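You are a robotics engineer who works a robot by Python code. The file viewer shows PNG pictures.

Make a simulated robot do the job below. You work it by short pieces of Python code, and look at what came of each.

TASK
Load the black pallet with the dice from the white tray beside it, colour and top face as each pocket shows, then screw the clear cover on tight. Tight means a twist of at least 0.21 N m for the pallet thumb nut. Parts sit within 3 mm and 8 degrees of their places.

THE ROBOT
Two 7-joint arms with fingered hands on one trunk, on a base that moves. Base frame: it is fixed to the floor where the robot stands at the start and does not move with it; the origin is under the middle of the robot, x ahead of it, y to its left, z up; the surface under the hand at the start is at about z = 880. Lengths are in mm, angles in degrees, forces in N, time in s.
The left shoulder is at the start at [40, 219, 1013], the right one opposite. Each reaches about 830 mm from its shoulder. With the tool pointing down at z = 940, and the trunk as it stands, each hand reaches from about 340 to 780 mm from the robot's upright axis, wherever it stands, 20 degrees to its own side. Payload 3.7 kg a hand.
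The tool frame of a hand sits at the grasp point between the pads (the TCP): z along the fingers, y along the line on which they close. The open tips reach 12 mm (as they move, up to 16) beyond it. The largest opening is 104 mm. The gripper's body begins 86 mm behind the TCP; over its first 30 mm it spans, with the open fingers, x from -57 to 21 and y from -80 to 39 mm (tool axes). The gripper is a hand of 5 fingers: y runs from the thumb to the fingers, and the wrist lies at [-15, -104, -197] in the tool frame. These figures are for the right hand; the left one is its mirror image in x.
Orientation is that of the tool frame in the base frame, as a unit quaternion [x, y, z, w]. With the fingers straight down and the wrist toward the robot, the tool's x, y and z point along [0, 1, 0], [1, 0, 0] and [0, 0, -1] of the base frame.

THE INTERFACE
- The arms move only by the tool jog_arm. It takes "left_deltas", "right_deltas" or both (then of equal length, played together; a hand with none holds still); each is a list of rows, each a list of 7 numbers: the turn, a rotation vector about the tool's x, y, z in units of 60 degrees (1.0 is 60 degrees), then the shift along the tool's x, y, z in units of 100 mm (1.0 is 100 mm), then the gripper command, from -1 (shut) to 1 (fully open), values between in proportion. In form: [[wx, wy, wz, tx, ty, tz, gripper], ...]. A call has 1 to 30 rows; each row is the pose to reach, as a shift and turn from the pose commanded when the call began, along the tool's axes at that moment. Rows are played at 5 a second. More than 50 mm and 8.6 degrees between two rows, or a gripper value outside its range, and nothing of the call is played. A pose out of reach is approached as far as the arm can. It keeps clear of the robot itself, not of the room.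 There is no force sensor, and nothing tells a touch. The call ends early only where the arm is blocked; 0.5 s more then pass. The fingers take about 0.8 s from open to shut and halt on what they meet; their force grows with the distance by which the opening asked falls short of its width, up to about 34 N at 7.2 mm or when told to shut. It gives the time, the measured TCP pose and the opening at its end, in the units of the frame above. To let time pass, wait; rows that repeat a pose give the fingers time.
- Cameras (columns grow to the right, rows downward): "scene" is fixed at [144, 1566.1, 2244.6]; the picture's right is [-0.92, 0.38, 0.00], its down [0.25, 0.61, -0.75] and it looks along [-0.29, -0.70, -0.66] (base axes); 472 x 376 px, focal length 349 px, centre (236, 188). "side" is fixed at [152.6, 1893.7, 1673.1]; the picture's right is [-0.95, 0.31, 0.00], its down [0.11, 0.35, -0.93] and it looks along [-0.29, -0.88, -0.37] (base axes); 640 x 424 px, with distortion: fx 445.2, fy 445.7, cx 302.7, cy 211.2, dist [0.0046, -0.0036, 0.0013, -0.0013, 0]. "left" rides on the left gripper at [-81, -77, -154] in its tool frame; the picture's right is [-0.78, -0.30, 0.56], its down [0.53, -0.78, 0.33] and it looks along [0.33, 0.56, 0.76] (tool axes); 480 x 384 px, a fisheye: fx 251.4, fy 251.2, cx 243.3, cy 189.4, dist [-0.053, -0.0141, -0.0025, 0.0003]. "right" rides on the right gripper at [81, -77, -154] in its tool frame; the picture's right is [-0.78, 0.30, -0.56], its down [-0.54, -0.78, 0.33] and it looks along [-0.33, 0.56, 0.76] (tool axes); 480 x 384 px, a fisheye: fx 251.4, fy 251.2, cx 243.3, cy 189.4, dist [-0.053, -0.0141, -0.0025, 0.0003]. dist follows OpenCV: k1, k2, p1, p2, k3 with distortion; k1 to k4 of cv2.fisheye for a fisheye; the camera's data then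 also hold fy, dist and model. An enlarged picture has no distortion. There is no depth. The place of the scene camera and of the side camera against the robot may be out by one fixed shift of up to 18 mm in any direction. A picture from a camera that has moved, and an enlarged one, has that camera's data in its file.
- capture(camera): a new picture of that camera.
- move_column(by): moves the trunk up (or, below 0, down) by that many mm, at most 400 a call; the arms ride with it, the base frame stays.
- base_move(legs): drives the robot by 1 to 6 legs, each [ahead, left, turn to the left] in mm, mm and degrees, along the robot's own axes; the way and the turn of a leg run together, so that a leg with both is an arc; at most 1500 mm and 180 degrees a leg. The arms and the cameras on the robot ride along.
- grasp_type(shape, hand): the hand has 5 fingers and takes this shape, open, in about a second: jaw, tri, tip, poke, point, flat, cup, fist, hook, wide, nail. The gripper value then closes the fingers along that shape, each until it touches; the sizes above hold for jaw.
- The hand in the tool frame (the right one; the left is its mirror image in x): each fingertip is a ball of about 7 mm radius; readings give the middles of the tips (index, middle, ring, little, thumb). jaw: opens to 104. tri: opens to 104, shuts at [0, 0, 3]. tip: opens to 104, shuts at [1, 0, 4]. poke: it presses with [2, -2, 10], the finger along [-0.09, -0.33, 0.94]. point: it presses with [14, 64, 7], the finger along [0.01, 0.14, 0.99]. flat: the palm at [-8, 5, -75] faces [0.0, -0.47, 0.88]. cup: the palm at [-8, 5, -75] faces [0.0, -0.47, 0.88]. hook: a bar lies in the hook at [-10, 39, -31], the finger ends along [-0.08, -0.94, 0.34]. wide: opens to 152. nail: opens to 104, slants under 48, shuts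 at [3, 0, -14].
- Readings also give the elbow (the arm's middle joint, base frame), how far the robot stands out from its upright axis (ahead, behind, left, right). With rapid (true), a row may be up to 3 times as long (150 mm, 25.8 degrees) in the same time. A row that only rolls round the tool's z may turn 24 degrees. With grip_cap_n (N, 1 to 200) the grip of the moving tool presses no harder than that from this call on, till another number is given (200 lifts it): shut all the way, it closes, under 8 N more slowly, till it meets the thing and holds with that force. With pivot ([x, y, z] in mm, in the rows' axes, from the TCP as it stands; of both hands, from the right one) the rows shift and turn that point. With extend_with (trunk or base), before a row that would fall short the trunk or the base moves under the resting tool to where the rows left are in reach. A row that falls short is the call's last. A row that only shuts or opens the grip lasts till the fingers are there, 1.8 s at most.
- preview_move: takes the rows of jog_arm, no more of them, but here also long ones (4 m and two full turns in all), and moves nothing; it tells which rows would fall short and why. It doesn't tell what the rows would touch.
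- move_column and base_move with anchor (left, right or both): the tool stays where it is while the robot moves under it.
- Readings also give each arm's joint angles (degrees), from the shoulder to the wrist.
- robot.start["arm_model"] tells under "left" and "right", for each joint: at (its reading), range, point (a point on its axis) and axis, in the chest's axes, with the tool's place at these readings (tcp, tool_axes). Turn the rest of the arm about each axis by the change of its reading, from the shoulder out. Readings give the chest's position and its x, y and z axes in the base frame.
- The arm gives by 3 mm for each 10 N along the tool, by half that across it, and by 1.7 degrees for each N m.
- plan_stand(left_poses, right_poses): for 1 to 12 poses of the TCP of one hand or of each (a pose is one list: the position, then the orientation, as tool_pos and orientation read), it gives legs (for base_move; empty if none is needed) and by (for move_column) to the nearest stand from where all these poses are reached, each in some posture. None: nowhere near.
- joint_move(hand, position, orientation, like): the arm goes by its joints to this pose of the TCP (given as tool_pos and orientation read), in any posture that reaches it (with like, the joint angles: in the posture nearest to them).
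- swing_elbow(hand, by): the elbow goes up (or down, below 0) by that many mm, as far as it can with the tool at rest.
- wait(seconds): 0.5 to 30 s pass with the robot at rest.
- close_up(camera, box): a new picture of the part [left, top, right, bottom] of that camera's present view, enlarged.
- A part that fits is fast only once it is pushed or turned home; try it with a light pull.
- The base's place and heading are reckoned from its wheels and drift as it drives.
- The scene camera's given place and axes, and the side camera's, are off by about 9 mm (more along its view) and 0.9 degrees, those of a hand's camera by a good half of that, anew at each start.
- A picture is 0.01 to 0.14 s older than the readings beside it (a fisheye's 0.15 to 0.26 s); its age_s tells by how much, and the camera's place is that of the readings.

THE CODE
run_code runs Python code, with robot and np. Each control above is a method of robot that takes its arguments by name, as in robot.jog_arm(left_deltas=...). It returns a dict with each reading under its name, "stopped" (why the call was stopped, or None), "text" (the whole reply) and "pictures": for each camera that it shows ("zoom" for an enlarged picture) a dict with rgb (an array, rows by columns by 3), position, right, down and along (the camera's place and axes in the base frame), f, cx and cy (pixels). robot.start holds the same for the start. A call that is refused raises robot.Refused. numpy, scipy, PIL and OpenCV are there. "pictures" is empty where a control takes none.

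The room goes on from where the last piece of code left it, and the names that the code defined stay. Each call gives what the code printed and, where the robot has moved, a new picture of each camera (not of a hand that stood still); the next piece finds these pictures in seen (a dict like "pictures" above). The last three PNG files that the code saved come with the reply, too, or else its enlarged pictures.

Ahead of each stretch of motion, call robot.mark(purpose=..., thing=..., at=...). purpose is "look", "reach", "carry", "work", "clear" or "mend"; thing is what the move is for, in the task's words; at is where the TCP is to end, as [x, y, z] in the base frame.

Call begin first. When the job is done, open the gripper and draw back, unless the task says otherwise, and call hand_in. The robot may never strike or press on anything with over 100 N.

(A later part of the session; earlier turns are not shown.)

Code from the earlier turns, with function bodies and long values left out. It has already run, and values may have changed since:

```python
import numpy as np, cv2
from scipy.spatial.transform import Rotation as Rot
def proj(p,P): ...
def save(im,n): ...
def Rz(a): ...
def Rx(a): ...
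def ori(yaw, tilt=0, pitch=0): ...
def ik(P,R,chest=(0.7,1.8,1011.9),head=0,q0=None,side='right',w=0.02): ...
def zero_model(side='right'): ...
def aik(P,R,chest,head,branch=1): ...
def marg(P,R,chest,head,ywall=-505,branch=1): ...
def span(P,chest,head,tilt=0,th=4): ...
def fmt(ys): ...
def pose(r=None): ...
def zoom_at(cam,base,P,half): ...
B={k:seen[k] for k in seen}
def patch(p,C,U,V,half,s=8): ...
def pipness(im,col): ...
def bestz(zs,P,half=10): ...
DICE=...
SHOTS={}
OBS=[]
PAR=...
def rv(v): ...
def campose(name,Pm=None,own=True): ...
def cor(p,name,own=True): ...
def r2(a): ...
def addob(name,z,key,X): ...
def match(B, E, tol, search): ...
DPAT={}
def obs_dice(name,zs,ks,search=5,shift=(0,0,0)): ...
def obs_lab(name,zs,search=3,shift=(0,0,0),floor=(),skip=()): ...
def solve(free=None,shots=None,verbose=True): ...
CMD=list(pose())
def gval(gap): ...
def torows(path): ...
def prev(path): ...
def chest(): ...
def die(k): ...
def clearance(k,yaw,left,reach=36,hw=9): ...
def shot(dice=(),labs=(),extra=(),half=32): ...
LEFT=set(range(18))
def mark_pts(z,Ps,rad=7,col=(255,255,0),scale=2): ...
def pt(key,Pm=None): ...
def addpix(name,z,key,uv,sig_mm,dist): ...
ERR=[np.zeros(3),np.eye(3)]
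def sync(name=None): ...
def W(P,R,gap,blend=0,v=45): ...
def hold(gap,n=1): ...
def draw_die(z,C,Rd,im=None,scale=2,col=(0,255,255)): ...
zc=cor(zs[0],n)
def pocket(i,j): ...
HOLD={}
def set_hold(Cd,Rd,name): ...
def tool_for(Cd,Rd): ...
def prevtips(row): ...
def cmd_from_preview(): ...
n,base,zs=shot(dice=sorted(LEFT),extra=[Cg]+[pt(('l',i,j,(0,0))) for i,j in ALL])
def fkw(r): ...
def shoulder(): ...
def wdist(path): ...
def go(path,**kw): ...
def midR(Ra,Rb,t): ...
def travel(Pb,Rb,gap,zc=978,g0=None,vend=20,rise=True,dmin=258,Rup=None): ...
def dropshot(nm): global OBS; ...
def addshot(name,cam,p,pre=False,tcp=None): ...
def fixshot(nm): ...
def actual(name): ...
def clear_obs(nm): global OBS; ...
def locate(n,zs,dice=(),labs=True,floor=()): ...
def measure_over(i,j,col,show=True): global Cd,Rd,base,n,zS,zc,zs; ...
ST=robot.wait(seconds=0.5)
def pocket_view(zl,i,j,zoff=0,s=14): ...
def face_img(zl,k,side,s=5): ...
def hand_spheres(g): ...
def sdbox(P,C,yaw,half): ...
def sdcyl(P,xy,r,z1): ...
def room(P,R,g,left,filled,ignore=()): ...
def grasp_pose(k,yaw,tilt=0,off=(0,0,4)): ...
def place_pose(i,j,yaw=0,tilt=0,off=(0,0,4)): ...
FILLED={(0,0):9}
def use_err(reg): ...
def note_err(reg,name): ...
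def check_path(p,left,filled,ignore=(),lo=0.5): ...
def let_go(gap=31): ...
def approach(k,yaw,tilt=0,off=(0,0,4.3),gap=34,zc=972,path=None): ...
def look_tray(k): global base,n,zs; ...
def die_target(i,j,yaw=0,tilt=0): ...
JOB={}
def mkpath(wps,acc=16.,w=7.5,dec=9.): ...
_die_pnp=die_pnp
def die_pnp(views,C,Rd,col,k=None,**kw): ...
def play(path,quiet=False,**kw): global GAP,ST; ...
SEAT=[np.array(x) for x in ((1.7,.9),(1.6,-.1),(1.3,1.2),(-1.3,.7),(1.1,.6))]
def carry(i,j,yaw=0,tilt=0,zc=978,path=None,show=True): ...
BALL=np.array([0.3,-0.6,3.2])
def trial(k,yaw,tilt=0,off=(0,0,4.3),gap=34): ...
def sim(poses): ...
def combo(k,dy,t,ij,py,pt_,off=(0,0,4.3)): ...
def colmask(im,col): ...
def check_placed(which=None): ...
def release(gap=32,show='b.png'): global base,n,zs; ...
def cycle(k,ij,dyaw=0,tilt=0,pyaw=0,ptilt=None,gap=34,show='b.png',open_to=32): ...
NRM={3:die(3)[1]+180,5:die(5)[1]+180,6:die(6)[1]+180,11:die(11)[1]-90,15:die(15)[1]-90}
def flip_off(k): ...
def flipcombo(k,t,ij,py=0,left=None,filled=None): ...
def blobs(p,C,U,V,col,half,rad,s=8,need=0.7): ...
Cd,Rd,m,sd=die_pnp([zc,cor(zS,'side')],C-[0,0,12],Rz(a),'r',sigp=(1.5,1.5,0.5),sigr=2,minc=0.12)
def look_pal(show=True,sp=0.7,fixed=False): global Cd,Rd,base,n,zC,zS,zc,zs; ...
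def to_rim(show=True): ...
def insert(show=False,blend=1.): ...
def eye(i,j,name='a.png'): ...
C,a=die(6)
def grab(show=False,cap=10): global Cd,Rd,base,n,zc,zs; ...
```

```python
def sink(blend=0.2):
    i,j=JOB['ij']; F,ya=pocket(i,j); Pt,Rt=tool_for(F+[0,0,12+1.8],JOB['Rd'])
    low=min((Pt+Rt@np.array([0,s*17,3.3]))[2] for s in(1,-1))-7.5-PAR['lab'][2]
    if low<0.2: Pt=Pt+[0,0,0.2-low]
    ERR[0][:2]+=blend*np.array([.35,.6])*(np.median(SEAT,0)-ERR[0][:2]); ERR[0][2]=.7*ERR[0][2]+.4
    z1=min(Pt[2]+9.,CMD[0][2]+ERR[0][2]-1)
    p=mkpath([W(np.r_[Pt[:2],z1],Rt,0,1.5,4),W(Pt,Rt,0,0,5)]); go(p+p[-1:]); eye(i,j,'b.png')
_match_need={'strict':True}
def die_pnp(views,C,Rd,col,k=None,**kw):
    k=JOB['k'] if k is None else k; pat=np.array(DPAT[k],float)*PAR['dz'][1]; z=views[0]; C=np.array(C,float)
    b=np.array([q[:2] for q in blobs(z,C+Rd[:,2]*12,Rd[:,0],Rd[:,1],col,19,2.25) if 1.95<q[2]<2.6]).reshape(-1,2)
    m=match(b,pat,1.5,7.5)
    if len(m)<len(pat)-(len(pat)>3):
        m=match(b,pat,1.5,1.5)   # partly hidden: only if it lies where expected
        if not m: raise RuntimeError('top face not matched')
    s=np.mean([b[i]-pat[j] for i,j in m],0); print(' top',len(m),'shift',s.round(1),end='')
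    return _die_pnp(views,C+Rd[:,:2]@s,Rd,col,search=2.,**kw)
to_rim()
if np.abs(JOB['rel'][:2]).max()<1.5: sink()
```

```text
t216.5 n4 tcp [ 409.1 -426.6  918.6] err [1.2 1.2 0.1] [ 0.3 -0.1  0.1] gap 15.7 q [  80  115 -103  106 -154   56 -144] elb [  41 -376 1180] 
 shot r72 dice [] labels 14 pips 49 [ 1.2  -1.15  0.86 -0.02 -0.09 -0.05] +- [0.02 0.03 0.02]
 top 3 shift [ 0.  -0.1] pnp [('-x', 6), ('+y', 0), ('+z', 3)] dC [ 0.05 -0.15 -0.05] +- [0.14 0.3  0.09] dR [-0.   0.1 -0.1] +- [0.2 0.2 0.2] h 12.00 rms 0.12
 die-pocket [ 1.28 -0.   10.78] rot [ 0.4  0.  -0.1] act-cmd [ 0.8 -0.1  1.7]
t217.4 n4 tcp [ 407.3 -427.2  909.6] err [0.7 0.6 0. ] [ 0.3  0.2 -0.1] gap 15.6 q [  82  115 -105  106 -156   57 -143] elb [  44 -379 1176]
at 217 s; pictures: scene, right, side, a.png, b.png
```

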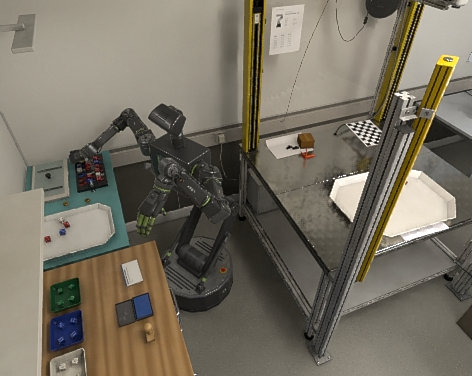

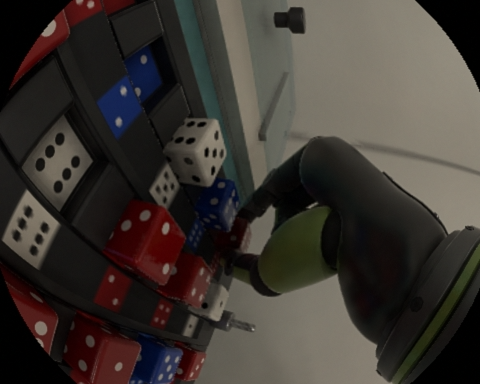

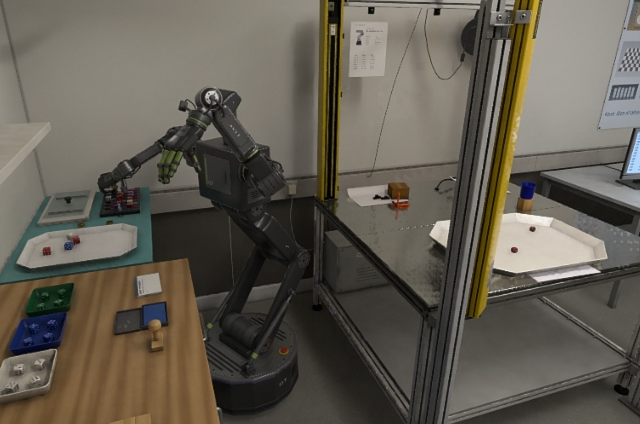

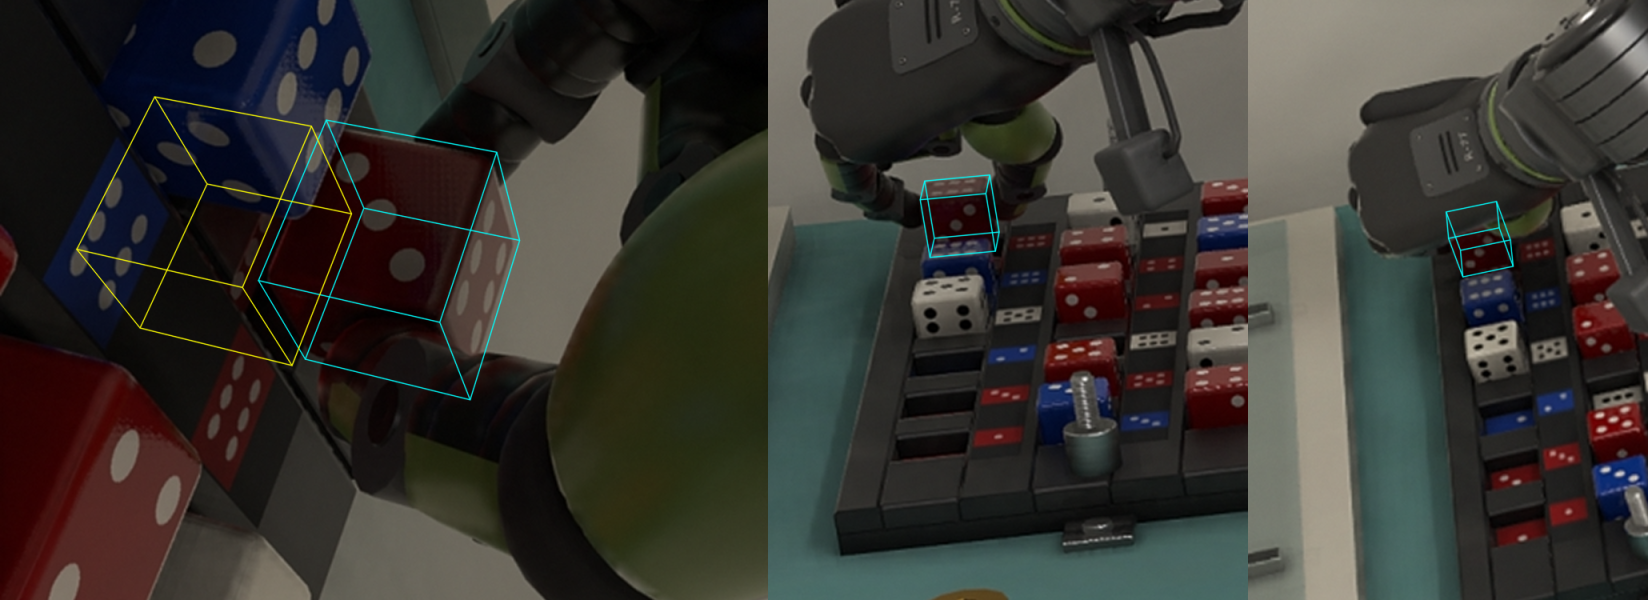

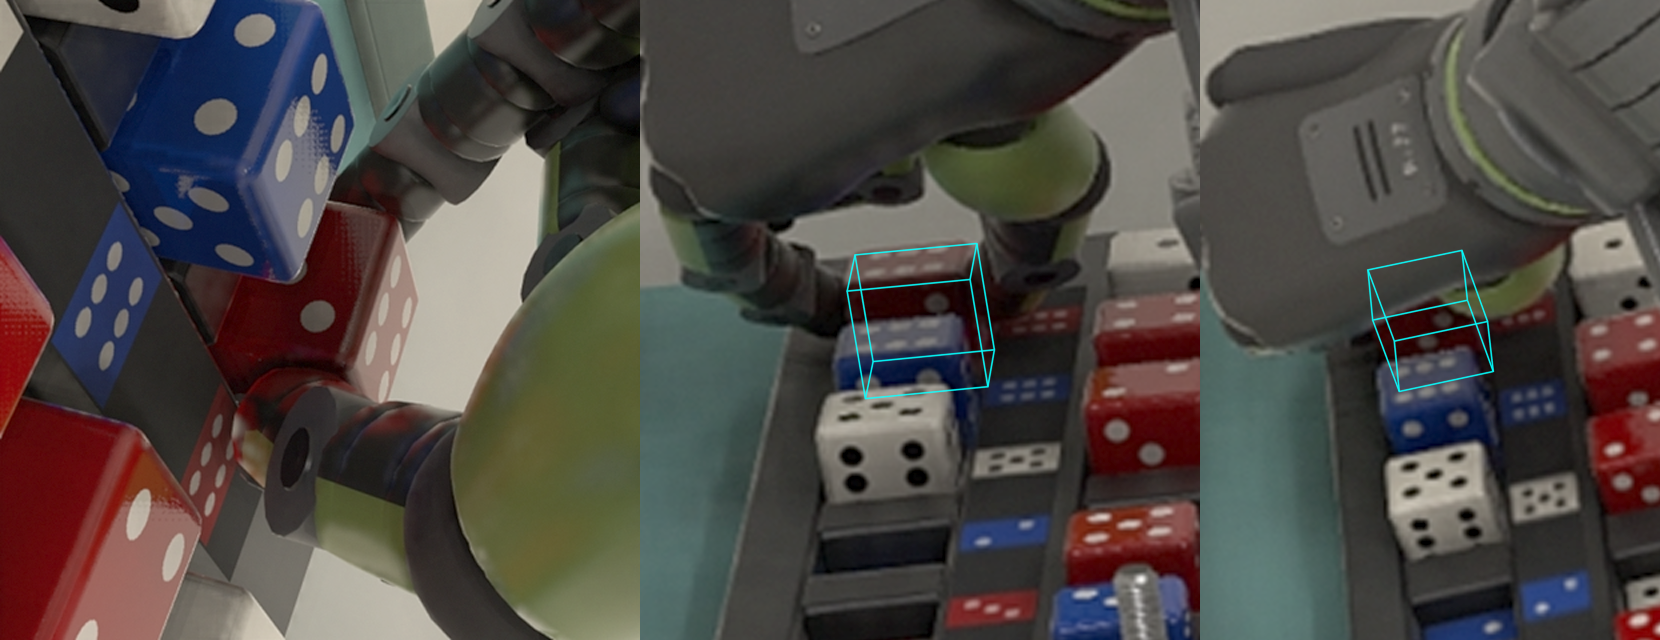

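```python
let_go(32); FILLED[(2,5)]=6; eye(2,5)
Fd=list(FILLED)+[(2,1)]
for t in (43,46): print(room(*place_pose(1,2,0,t,[0,2.5,4.3]),32,[],Fd),room(*place_pose(2,2,0,t,[0,2.5,4.3]),32,[],Fd+[(1,2)]))
combo(5,0,0,(2,1),0,0); G,R=grasp_pose(5,die(5)[1]); print(room(G,R,34,LEFT-{5},FILLED))
```

```text
[(1.5, 'pallet', 'thumb'), (3.3, 'p02', 'thumb')] [(1.5, 'pallet', 'thumb'), (3.3, 'p12', 'thumb')]
[(1.5, 'pallet', 'thumb'), (3.1, 'p02', 'thumb')] [(1.5, 'pallet', 'thumb'), (3.1, 'p12', 'thumb')]
5 21 0 -> (2, 1) 0 0 ok
[(8.7, 'floor', 'thumb'), (13.1, 'd11', 'index')]
at 219 s; pictures: scene, right, side, a.png
```

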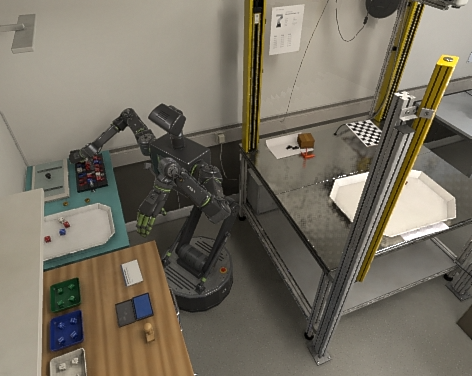

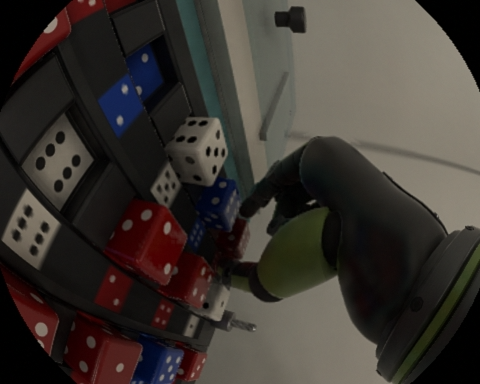

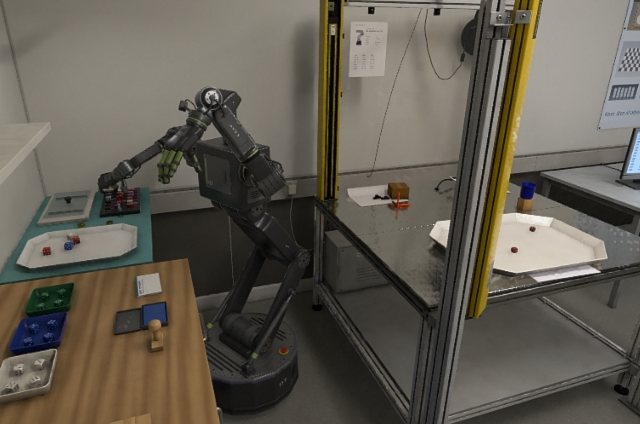

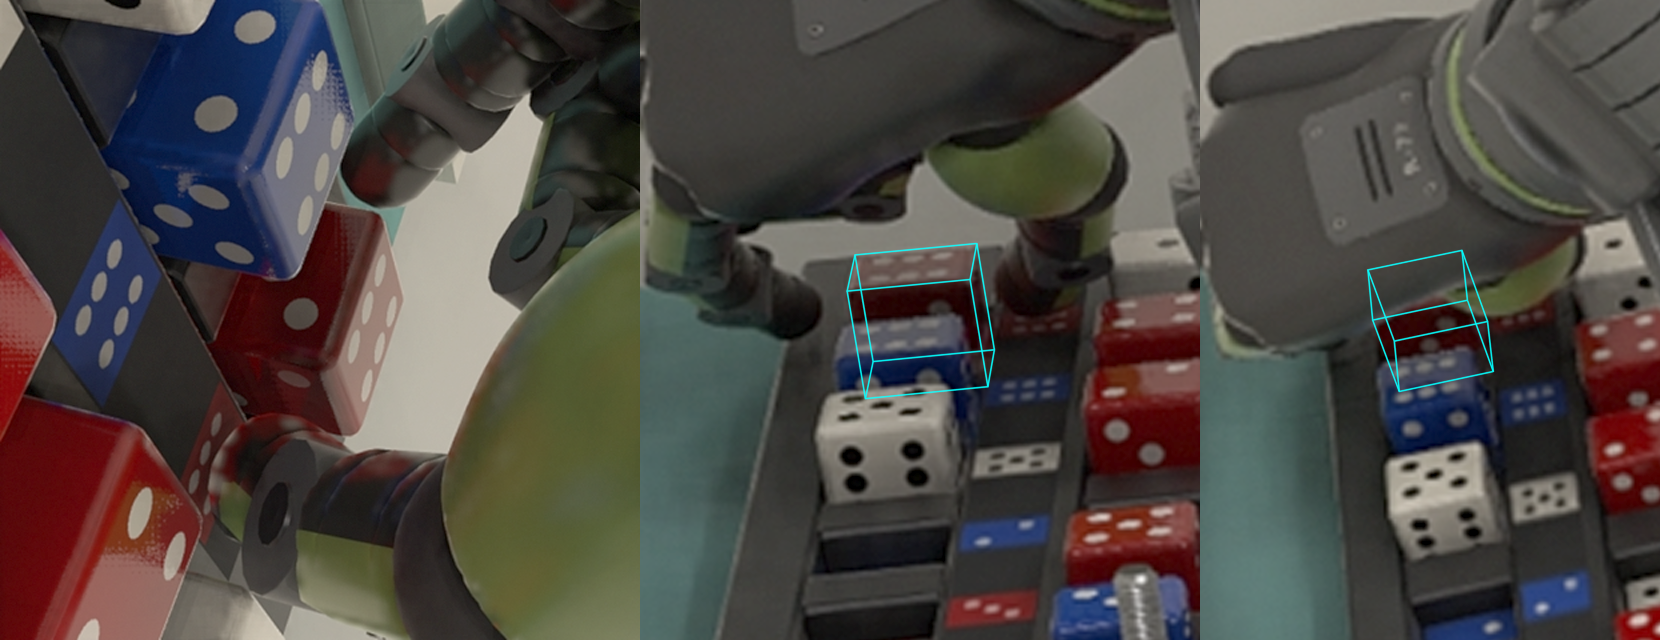

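```python
cycle(5,(2,1),0,0,0)
a=die(15)[1]
for t in (0,10,20,30):
    G,R=grasp_pose(15,a,t); print(t,room(G,R,34,LEFT-{15},FILLED),sim([(G+[0,0,20],R),(G,R)]))
for y2,c2 in ((-15,(480,105)),(-25,(480,100)),(-5,(480,110))):
    R=ori(y2,-44); Gc=np.r_[c2,897.7]+4.3*Rz(y2-90)[:,0]+[0,0,2.5]-R@BALL; R1=ori(y2,10); P2,R2=place_pose(1,2,0,46,[0,2.5,4.3])
    print(y2,room(Gc,R,33,LEFT-{15},FILLED),sim([(Gc+[0,0,3],R1),(Gc,R),(P2+[0,0,50],R2),(P2,R2)]))
```

```text
== die 5 ('r', 3) -> (2, 1)
 path 18 ((9.6, 'd5', 'thumb'), 16)
t223.5 n19 tcp [494.  103.4 924.3] err [-0.6  1.  -0.4] [-0.1 -0.3 -0.1] gap 32.5 q [  80   62  -84  100 -125   64 -126] elb [ 269 -212 1134] 
 shot r73 dice [5, 11, 2] labels 0 pips 7 [ 1.    0.28  0.24  0.02  0.04 -0.12] +- [0.07 0.04 0.12]
 act-cmd [ 1.1  1.2 -1. ] [-0.07 -0.16 -0.09]
 top 3 shift [ 0. -0.] pnp [('-x', 4), ('+y', 2), ('+z', 3)] dC [ 0.02  0.   -0.01] +- [0.04 0.03 0.05] dR [-0.  -0.1 -0.1] +- [0.1 0.2 0.1] h 12.00 rms 0.48
t225.7 n4 tcp [494.8 103.  906.4] err [ 0.2 -0.   0.7] [-0.  -0.5 -0.3] gap 21.5 q [  78   61  -84   99 -127   62 -125] elb [ 272 -213 1129] 
 shot r74 dice [11, 2] labels 0 pips 4 [ 0.72 -0.06 -0.16 -0.07  0.07 -0.09] +- [0.26 0.03 0.36]
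 top 3 shift [ 1.4 -0.4] pnp [('-x', 1), ('+y', 2), ('+z', 3)] dC [-0.57  0.26  0.67] +- [0.18 0.08 0.31] dR [0.3 0.6 0.7] +- [0.2 0.2 0.2] h 12.00 rms 0.14
 in hand [ 1.3 -0.3  8.9]
 path 15 ((12.8, 'p11', 'thumb'), 13)
t229.8 n17 tcp [ 403.2 -257.5  923.3] err [-0.9 -0.6 -0. ] [-0.   0.   0.1] gap 20.4 q [  84  117  -95  113 -114   47 -143] elb [  29 -377 1172] 
 shot r75 dice [] labels 14 pips 50 [-0.34 -1.5   0.77  0.07  0.13 -0.11] +- [0.02 0.02 0.06]
 top 3 shift [0.1 0.4] pnp [('-x', 1), ('+y', 2), ('+z', 3)] dC [ 0.16 -0.07 -0.17] +- [0.15 0.14 0.31] dR [ 0.1 -0.4 -0.6] +- [0.2 0.2 0.2] h 12.00 rms 0.04
 die-pocket [-1.78 -1.27 11.72] rot [ 0.1 -0.1 -0.4] act-cmd [-1.  -1.  -0.5]
 act-cmd [-1.  -1.  -0.5] [-0.15  0.23  0.17]
t230.8 n4 tcp [ 404.6 -256.   912.7] err [-0.5  0.6  0.3] [ 0.  -0.  -0.3] gap 20.3 q [  83  116  -96  113 -115   46 -142] elb [  33 -381 1174] 
 shot r76 dice [] labels 13 pips 45 [-0.1   0.49  1.31  0.03  0.03 -0.09] +- [0.02 0.03 0.06]
 top 3 shift [-0.  0.] pnp [('-x', 2), ('+y', 2), ('+z', 3)] dC [-0.03  0.02  0.12] +- [0.14 0.13 0.29] dR [-0.3 -0.2 -0.2] +- [0.2 0.2 0.2] h 12.00 rms 1.44
 die-pocket [0.33 0.14 2.79] rot [-0.3 -0.3 -0.6] act-cmd [0.  0.1 1.3]
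 shot r77 dice [] labels 12 pips 43 [ 0.05  0.53  0.55  0.03  0.03 -0.07] +- [0.02 0.03 0.06]
 top 3 shift [0.2 0.2] pnp [('-x', 3), ('+y', 2), ('+z', 3)] dC [ 0.4  -0.26 -0.36] +- [0.15 0.14 0.3 ] dR [-0.1 -1.1 -0.3] +- [0.2 0.2 0.2] h 12.00 rms 0.61
 RELEASED [ 0.6 -0.  -0.4] [-0.1 -1.1 -0.3] act-cmd [0.2 0.  0.8]
0 [(8.7, 'floor', 'thumb'), (16.9, 'traywall', 'thumb')] ok
10 [(8.7, 'floor', 'thumb'), (17.0, 'traywall', 'thumb')] ok
20 [(8.8, 'floor', 'thumb'), (17.0, 'traywall', 'thumb')] ok
30 [(8.8, 'floor', 'thumb'), (17.1, 'traywall', 'thumb')] ok
-15 [(5.4, 'traywall', 'little'), (6.9, 'floor', 'thumb')] ok
-25 [(2.1, 'traywall', 'little'), (6.9, 'floor', 'thumb')] ok
-5 [(6.9, 'floor', 'thumb'), (9.9, 'traywall', 'little')] ok
at 232 s; pictures: scene, right, side, b.png
```

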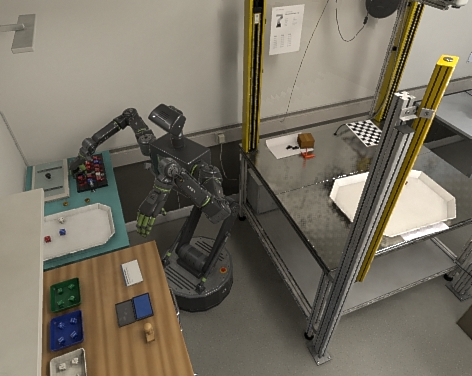

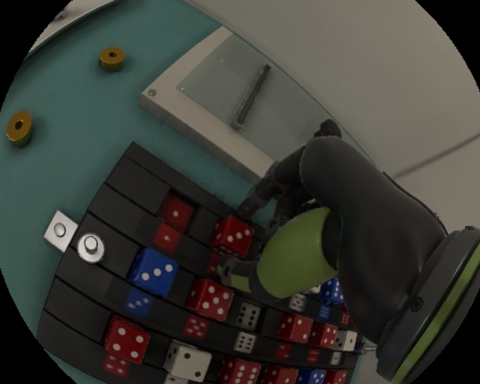

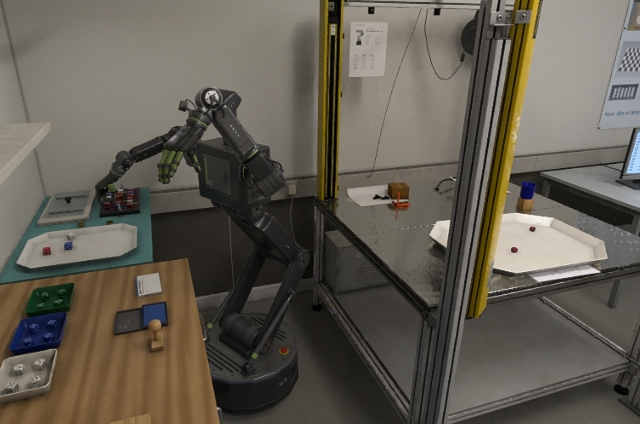

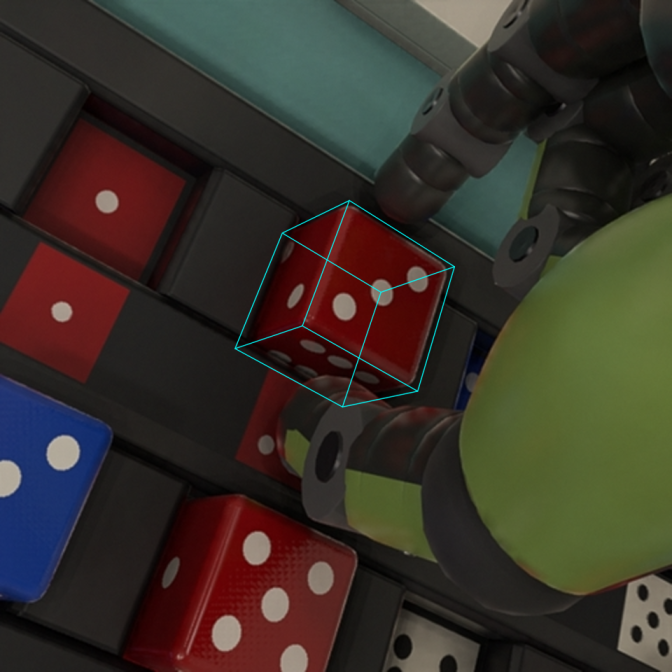

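```python
approach(15,die(15)[1],5); grab()
Cn=np.array([474.,112.,PAR['dz'][0]-12]); yn=-12.
Pt,Rt=tool_for(Cn+[0,0,0.6],Rz(yn)); P,R=actual(n)
robot.mark(purpose='carry',thing='white die, swivelled in the tray so that its 6 can be turned up',at=list(map(float,Pt)))
ERR[0]=0.5*ERR[0]+0.5*np.array([0.2,0.2,0.5])
p=mkpath([W(P+[0,0,9],R,0,8,15),W(Pt+[0,0,9],Rt,0,8,45),W(Pt,Rt,0,0,6)]); print(check_path(p,LEFT,FILLED)); go(p)
robot.mark(purpose='reach',thing='white die, leaning grip to turn its 6 up',at=list(map(float,Pt)))
play(hold(34))
n,base,zs=shot(dice=[11,2],extra=[Cn]); locate(n,zs,dice=[11,2],labs=False); sync(n)
zc=cor(zoom_at('right',cor(base,n),Cn,45),n); zS=cor(zoom_at('side',B['side'],Cn,40),'side')
Cd,Rd,m,sd=die_pnp([zc,zS],Cn,Rz(yn),'w',sigp=(2,2,0.2),sigr=3); save(draw_die(zc,Cd,Rd),'a.png'); print(Cd)
```

```text
path 14 ((9.6, 'd15', 'thumb'), 12)
t236.2 n15 tcp [518.5  60.6 927.7] err [1.2 0.6 2.5] [ 0.1 -0.2  0.2] gap 33.3 q [  86   67  -92   92 -102   48 -171] elb [ 258 -242 1152] 
 shot r78 dice [15, 11, 2] labels 0 pips 6 [ 0.87  0.51  0.67 -0.2   0.15 -0.11] +- [0.08 0.03 0.11]
 act-cmd [1.3 1.5 0.7] [-0.12 -0.25  0.07]
 top 2 shift [-0.  0.] pnp [('-x', 3), ('+y', 1), ('+z', 2)] dC [-0.02 -0.02  0.  ] +- [0.05 0.03 0.05] dR [-0.1  0.1 -0. ] +- [0.2 0.2 0.2] h 12.00 rms 0.23
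t238.4 n4 tcp [515.8  61.7 904.7] err [-1.6  1.4  0. ] [0.3 0.  0.1] gap 20.9 q [  84   67  -92   91 -103   46 -170] elb [ 262 -239 1146] 
 shot r79 dice [11, 2] labels 0 pips 4 [ 0.79  0.92 -1.07 -0.09  0.15 -0.2 ] +- [0.23 0.19 0.39]
 top 2 shift [-0.4 -0.7] pnp [('-x', 1), ('+y', 1), ('+z', 2)] dC [-0.47  0.1   0.57] +- [0.27 0.05 0.36] dR [0.2 0.  0.3] +- [0.3 0.3 0.2] h 12.00 rms 0.93
 in hand [-0.9 -1.1  7.4]
((9.4, 'floor', 'thumb'), 13)
t241.7 n14 tcp [474.6 112.  906.2] err [-0.8 -0.3  1.3] [-0.2  0.2 -0.1] gap 20.6 q [  86   48  -94   98 -130   90  -87] elb [ 299 -145 1141] 
t243.0 n1 tcp [474.6 112.2 906.6] err [-0.8 -0.1  1.7] [-0.2  0.2 -0. ] gap 36.1 q [  86   48  -94   98 -130   90  -87] elb [ 299 -145 1141] 
 shot r80 dice [11, 2] labels 0 pips 4 [-0.71 -0.08 -0.21 -0.   -0.05 -0.04] +- [0.21 0.16 0.32]
 top 1 shift [0.5 0.9] pnp [('-x', 3), ('+y', 1), ('+z', 1), ('-x', 4), ('+y', 1), ('+z', 2)] dC [-0.41 -0.31 -0.04] +- [0.05 0.08 0.09] dR [-0.1 -0.1 -3.5] +- [0.3 0.2 0.2] h 12.00 rms 0.57
[474.279 112.474 897.659]
at 243 s; pictures: scene, right, side, a.png
```

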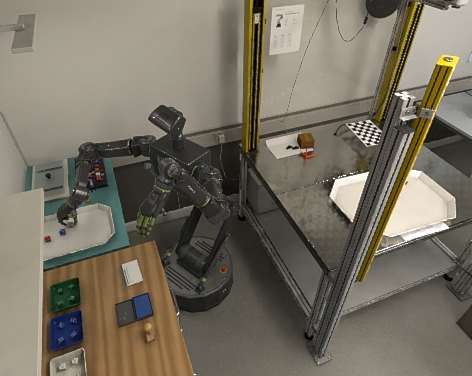

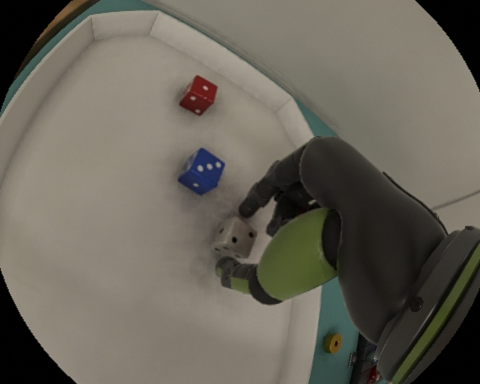

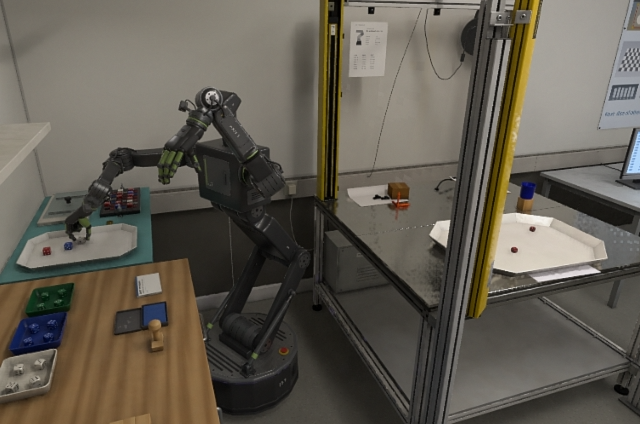

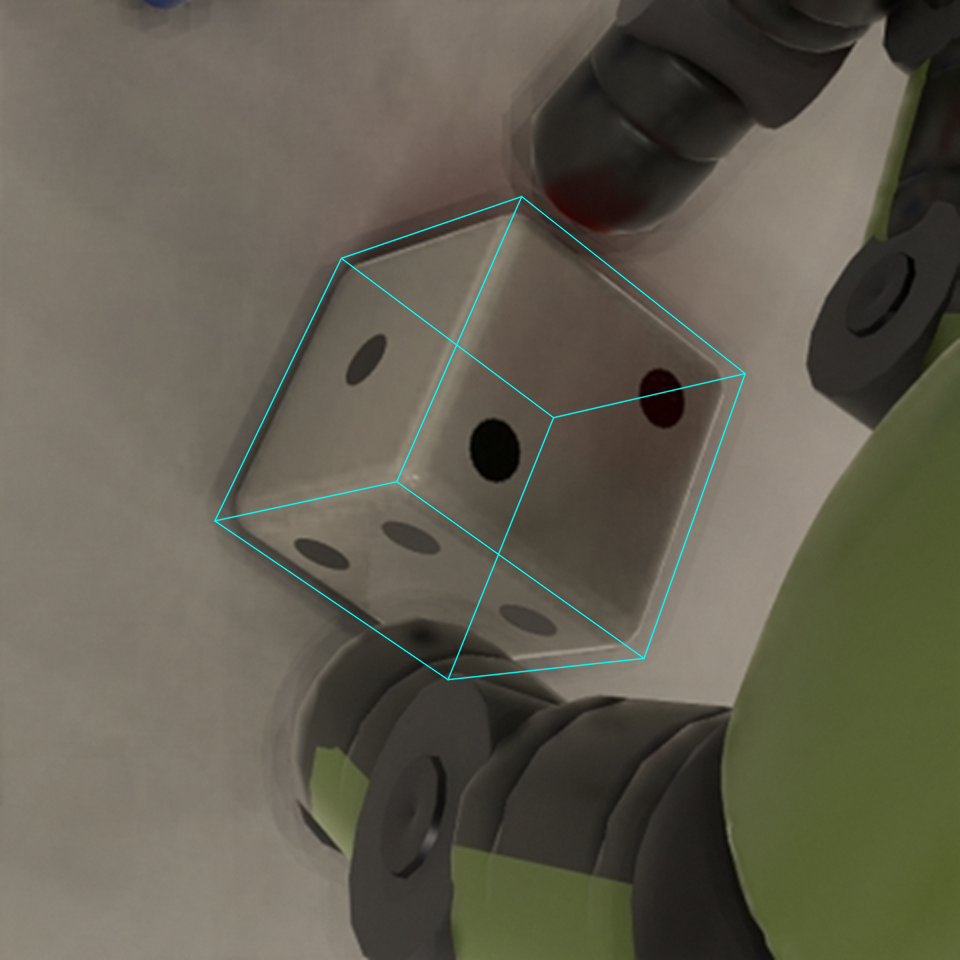

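```python
OBS=[o for o in OBS if not(o[1][0]=='d' and o[1][1]==15)]
PAR['d15']=np.r_[Cd[:2],np.degrees(np.arctan2(Rd[1,0],Rd[0,0]))]; NRM[15]=die(15)[1]-90; LEFT.add(15); print(PAR['d15'])
JOB.update(k=15,yaw=NRM[15]+90,tilt=-44,off=flip_off(15),gap=34)
G,R=grasp_pose(15,JOB['yaw'],-44,JOB['off']); ERR[0]=0.6*ERR[0]+0.4*np.array([.2,.2,.3])
p=mkpath([W(G+[0,0,1.],R,34,0,45)]); print(check_path(p,LEFT,FILLED)); go(p+[(p[-1][0],p[-1][1],0)])
LEFT.discard(15); C,a=die(15)
n,base,zs=shot(dice=[15,11,2]); locate(n,zs,dice=[11,2],labs=False); sync(n); zc=cor(zs[0],n)
Cd,Rd,m,sd=die_pnp([zc],C-[0,0,12],Rz(a),'w',sigp=(1.5,1.5,1.0),sigr=2,minc=0.12); set_hold(Cd,Rd,n); print(' in hand',HOLD['c'].round(1)); save(draw_die(zc,Cd,Rd),'c.png')
assert np.linalg.norm(HOLD['c']-[1.2,-1,8])<3.5
carry(1,2,0,46,zc=985)
```

```text
[474.279 112.474 -15.542]
((3.7, 'd15', 'thumb'), 0)
t247.0 n12 tcp [472.1 105.2 903.6] err [-0.9 -0.3  1.3] [-0.3  0.   0.2] gap 19.3 q [  66   74  -86  114 -160   45  -47] elb [ 228 -271 1116] 
 shot r81 dice [11, 2] labels 0 pips 4 [-0.95  1.63 -0.98 -0.06  0.14 -0.04] +- [0.26 0.16 0.4 ]
 top 2 shift [-1.3  0.3] pnp [('-x', 1), ('-y', 6), ('+z', 2)] dC [ 0.11 -0.1  -0.07] +- [0.18 0.05 0.36] dR [-0.5 -0.5  0.4] +- [0.2 0.3 0.2] h 12.00 rms 1.79
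 in hand [-0.  -1.3  7.6]
 path 20 ((12.2, 'pallet', 'thumb'), 18)
t251.6 n22 tcp [ 355.6 -294.5  921.3] err [0.  0.  1.6] [-0.2  0.   0.1] gap 18.5 q [  69  108  -96  131 -158   84 -126] elb [  78 -369 1192] 
 shot r82 dice [] labels 15 pips 47 [ 0.37  0.01  2.24 -0.04 -0.21 -0.09] +- [0.01 0.03 0.02]
 top 2 shift [0.3 0.2] pnp [('-x', 1), ('-y', 5), ('+z', 2)] dC [-0.2  -0.06 -0.08] +- [0.14 0.31 0.08] dR [ 0.3 -0.5 -1. ] +- [0.2 0.2 0.2] h 12.00 rms 0.18
 die-pocket [-0.02 -1.47 15.21] rot [ 0.3 -0.5 -0.9] act-cmd [ 0.7 -0.9  3.1]
 act-cmd [ 0.7 -0.9  3.1] [-0.16 -0.07  0.11]
at 252 s; pictures: scene, right, side, c.png, a.png
```

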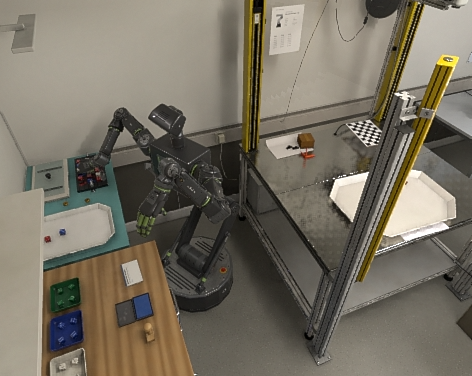

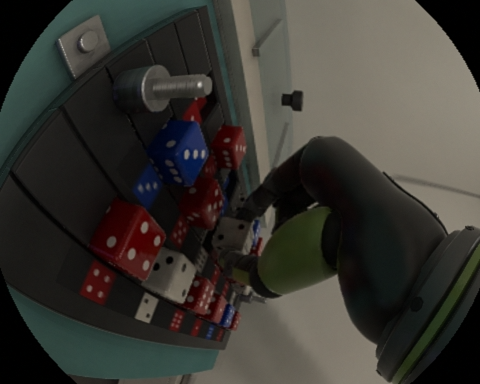

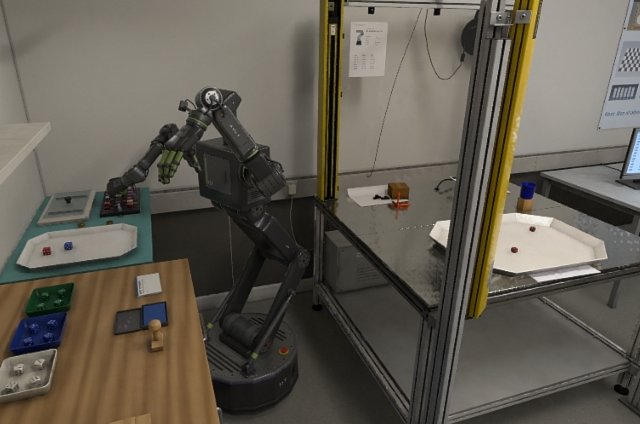

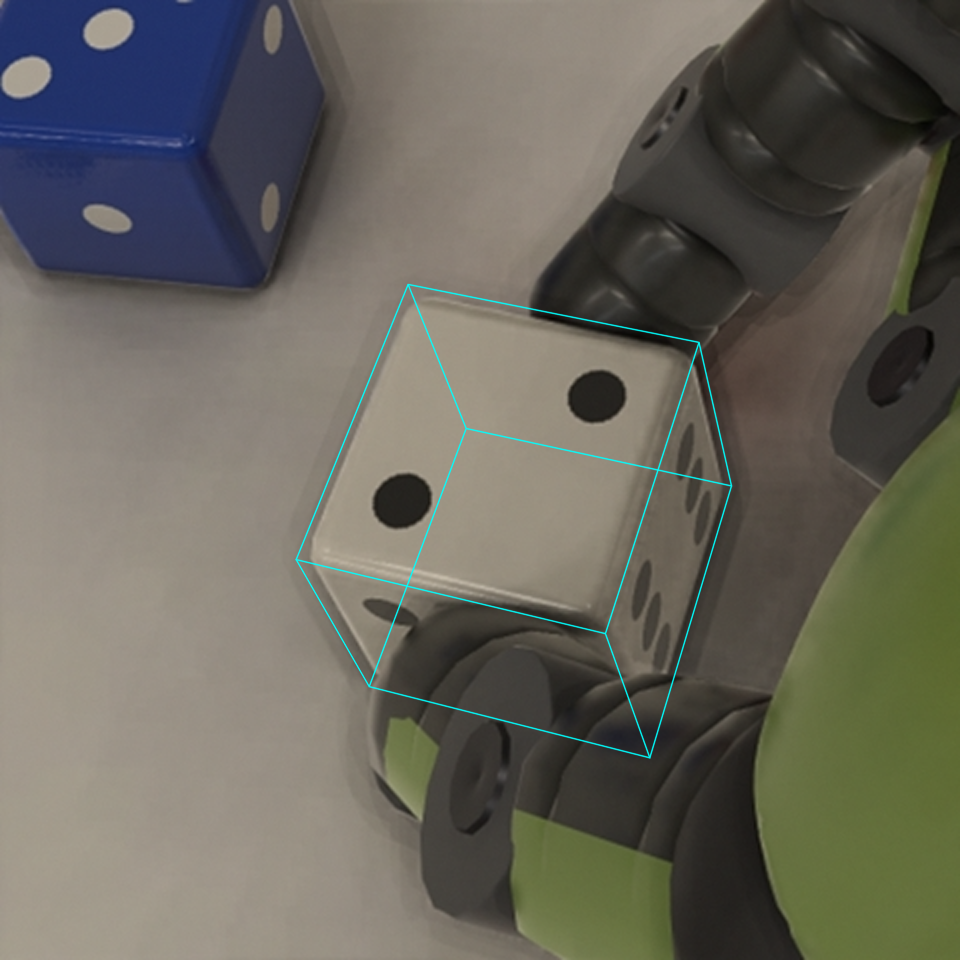

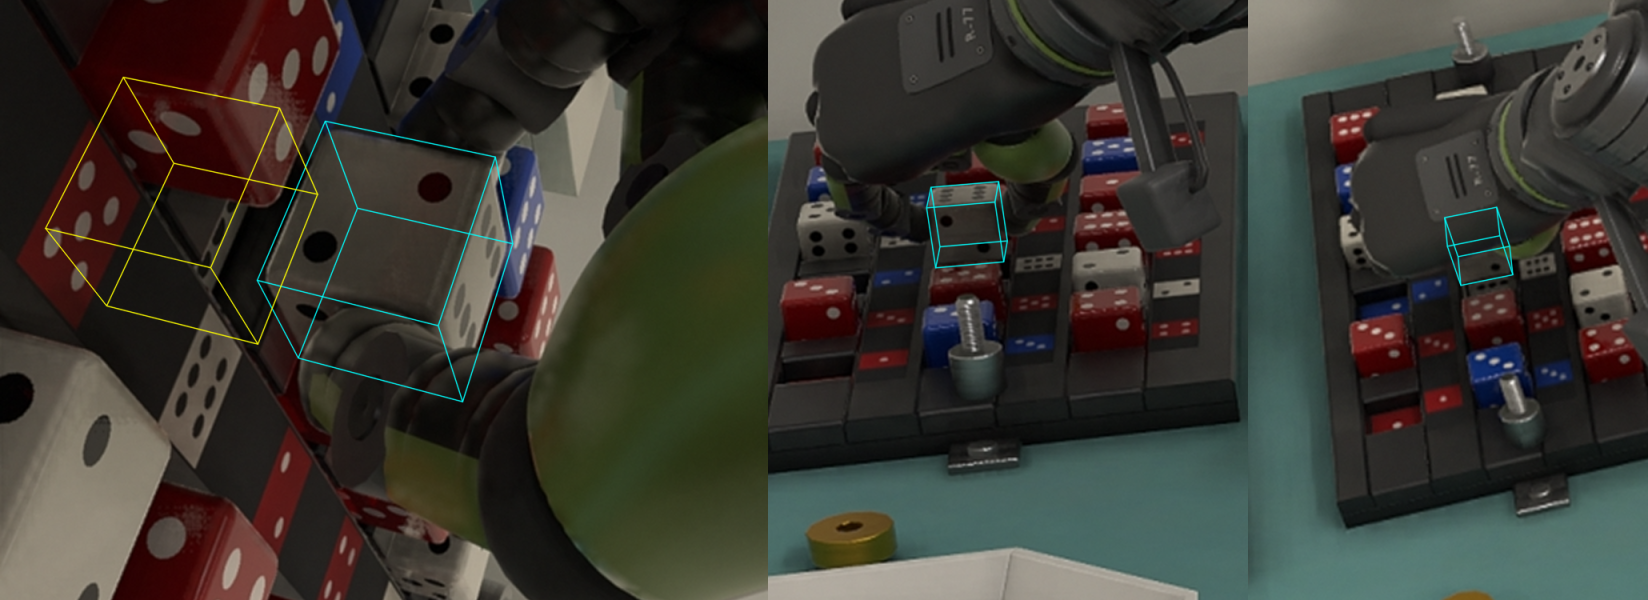

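```python
to_rim()
if np.abs(JOB['rel'][:2]).max()<1.5: sink()
```

```text
t252.5 n4 tcp [ 355.6 -295.   916.4] err [ 0.1 -1.3  0.5] [0.  0.1 0. ] gap 18.5 q [  68  108  -96  130 -159   83 -126] elb [  82 -372 1191] 
 shot r83 dice [] labels 4 pips 11 [ 0.66 -2.98  1.51 -1.26 -0.87  0.36] +- [0.03 0.06 0.03]
Traceback (most recent call last):
  File "code70", line 2, in <module>
    to_rim()
    ~~~~~~^^
  File "code61", line 5, in to_rim
    p=mkpath([W(Pt,Rt,0,0,4)]); go(p+p[-1:]*2); look_pal(show)
                                                ~~~~~~~~^^^^^^
  File "code60", line 9, in look_pal
    Cd,Rd,k,sd=die_pnp([zc],P+R@HOLD['c'],R@HOLD['R'],DICE[JOB['k']][0],sigp=(sp,)*3,sigr=2,minc=0.12 if JOB['tilt']<-30 else 0.22)
               ~~~~~~~^^^^^^^^^^^^^^^^^^^^^^^^^^^^^^^^^^^^^^^^^^^^^^^^^^^^^^^^^^^^^^^^^^^^^^^^^^^^^^^^^^^^^^^^^^^^^^^^^^^^^^^^^^^^^
  File "code65", line 16, in die_pnp
    if not m: raise RuntimeError('top face not matched')
              ^^^^^^^^^^^^^^^^^^^^^^^^^^^^^^^^^^^^^^^^^^
RuntimeError: top face not matched
at 253 s; pictures: scene, right, side, 1404_zoom.png, 1405_zoom.png, 1406_zoom.png
```

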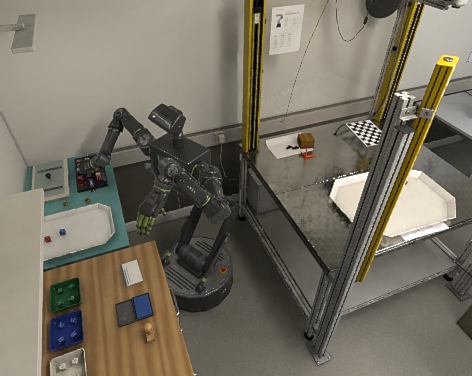

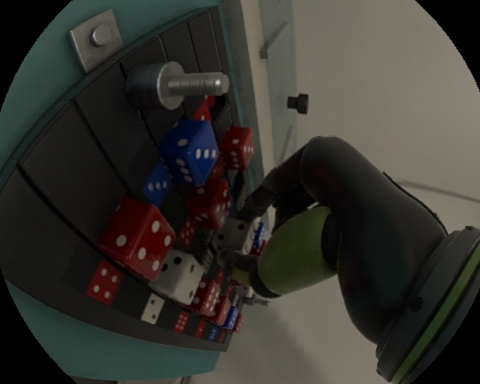

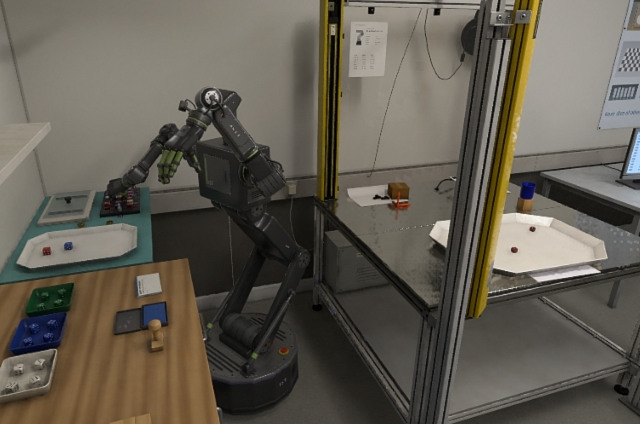

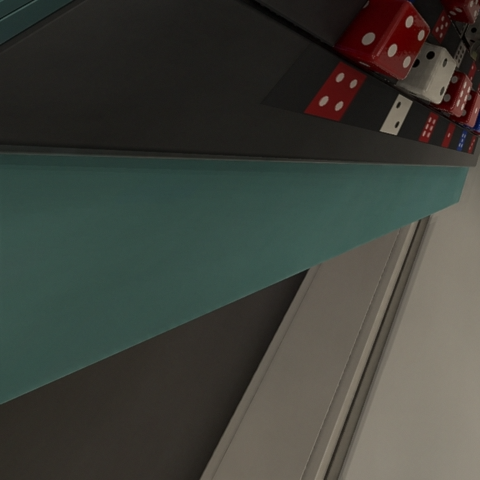

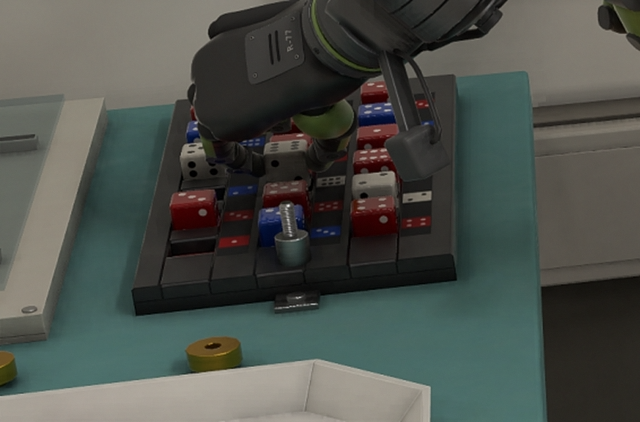

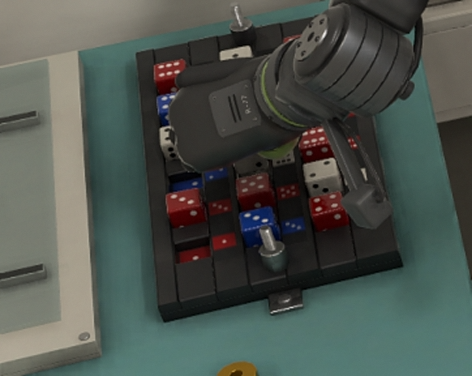

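```python
_locate=locate
def locate(n,zs,dice=(),labs=True,floor=()):
    if not labs: return _locate(n,zs,dice,labs,floor)
    best=(-1,)
    pred=CMD[0]+ERR[0]-SHOTS[n]['tcp']
    for g in (pred,np.array([.6,-.4,1.]),np.array([.6,-.4,2.5]),np.array([.6,-.4,-.5]),pred+[0,0,1.5],pred-[0,0,1.5]):
        PAR['s_'+n]=np.r_[g,0,0,-0.08]
        for search in (4.,1.5,1.5):
            clear_obs(n); gg=obs_lab(n,zs,search=search,floor=floor if search<2 else ()); k=sum(o[0]==n for o in OBS)
            if k<3: break
            sd=solve(free=['s_'+n],shots=[n],verbose=0)['s_'+n]
        if k>best[0] and np.abs(PAR['s_'+n][3:]).max()<0.5: best=(k,PAR['s_'+n].copy(),len(gg))
        if best[0]>=30: break
    if best[0]<0: PAR['s_'+n]=np.zeros(6); return 0
    PAR['s_'+n]=best[1]; print(' shot',n,'labels',best[2],'pips',best[0],best[1].round(2)); return best[0]
dropshot(n); look_pal(True)
```

```text
shot r84 labels 15 pips 47 [ 1.12 -2.57  3.41 -0.04  0.2   0.09]
Traceback (most recent call last):
  File "code71", line 17, in <module>
    dropshot(n); look_pal(True)
                 ~~~~~~~~^^^^^^
  File "code60", line 9, in look_pal
    Cd,Rd,k,sd=die_pnp([zc],P+R@HOLD['c'],R@HOLD['R'],DICE[JOB['k']][0],sigp=(sp,)*3,sigr=2,minc=0.12 if JOB['tilt']<-30 else 0.22)
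               ~~~~~~~^^^^^^^^^^^^^^^^^^^^^^^^^^^^^^^^^^^^^^^^^^^^^^^^^^^^^^^^^^^^^^^^^^^^^^^^^^^^^^^^^^^^^^^^^^^^^^^^^^^^^^^^^^^^^
  File "code65", line 16, in die_pnp
    if not m: raise RuntimeError('top face not matched')
              ^^^^^^^^^^^^^^^^^^^^^^^^^^^^^^^^^^^^^^^^^^
RuntimeError: top face not matched
at 253 s; pictures: 1417_zoom.png, 1418_zoom.png, 1419_zoom.png
```

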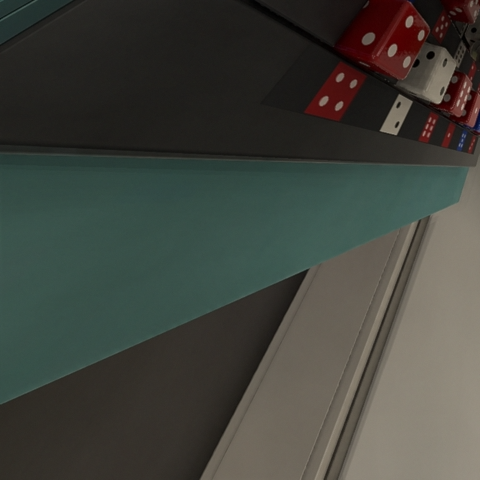

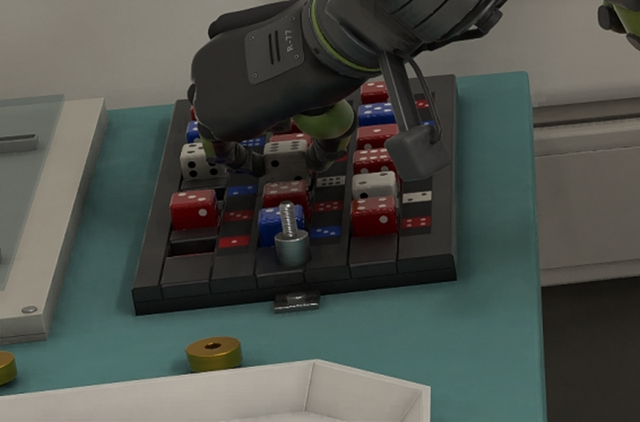

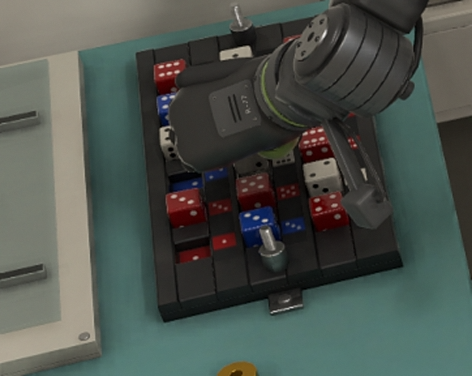

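```python
P,R=actual(n); Cg=P+R@HOLD['c']; Rg=R@HOLD['R']; print(Cg-pocket(1,2)[0]-[0,0,12],P-CMD[0])
def colmask(im,col):
    R,G,Bl=im[...,0],im[...,1],im[...,2]
    if col=='r': return (R>1.18*G+4)&(R>1.18*Bl+4)
    if col=='b': return (Bl>1.12*R+3)&(Bl>1.08*G+2)
    return (im.min(2)>30)&(im.max(2)<1.5*im.min(2))&(R>=G-6)
Cd,Rd,k,sd=die_pnp([zc],Cg,Rg,'w',sigp=(.7,)*3,sigr=2,minc=0.12); print(Cd-pocket(1,2)[0]-[0,0,12],Rot.from_matrix(Rd@JOB['Rd'].T).as_rotvec(degrees=True))
save(draw_die(zc,Cd,Rd),'a.png'); save(draw_die(zS,Cd,Rd),'b.png')
```

```text
[-0.161 -1.013 10.244] [ 0.592 -1.175  1.956]
 top 2 shift [0. 0.] pnp [('-x', 1), ('-y', 5), ('+z', 2)] dC [ 0.05 -0.14 -0.03] +- [0.13 0.29 0.08] dR [-0.  0. -0.] +- [0.2 0.2 0.2] h 12.00 rms 0.28
[-0.089 -1.151 10.19 ] [ 0.094  0.271 -0.009]
at 253 s; pictures: a.png, b.png
```

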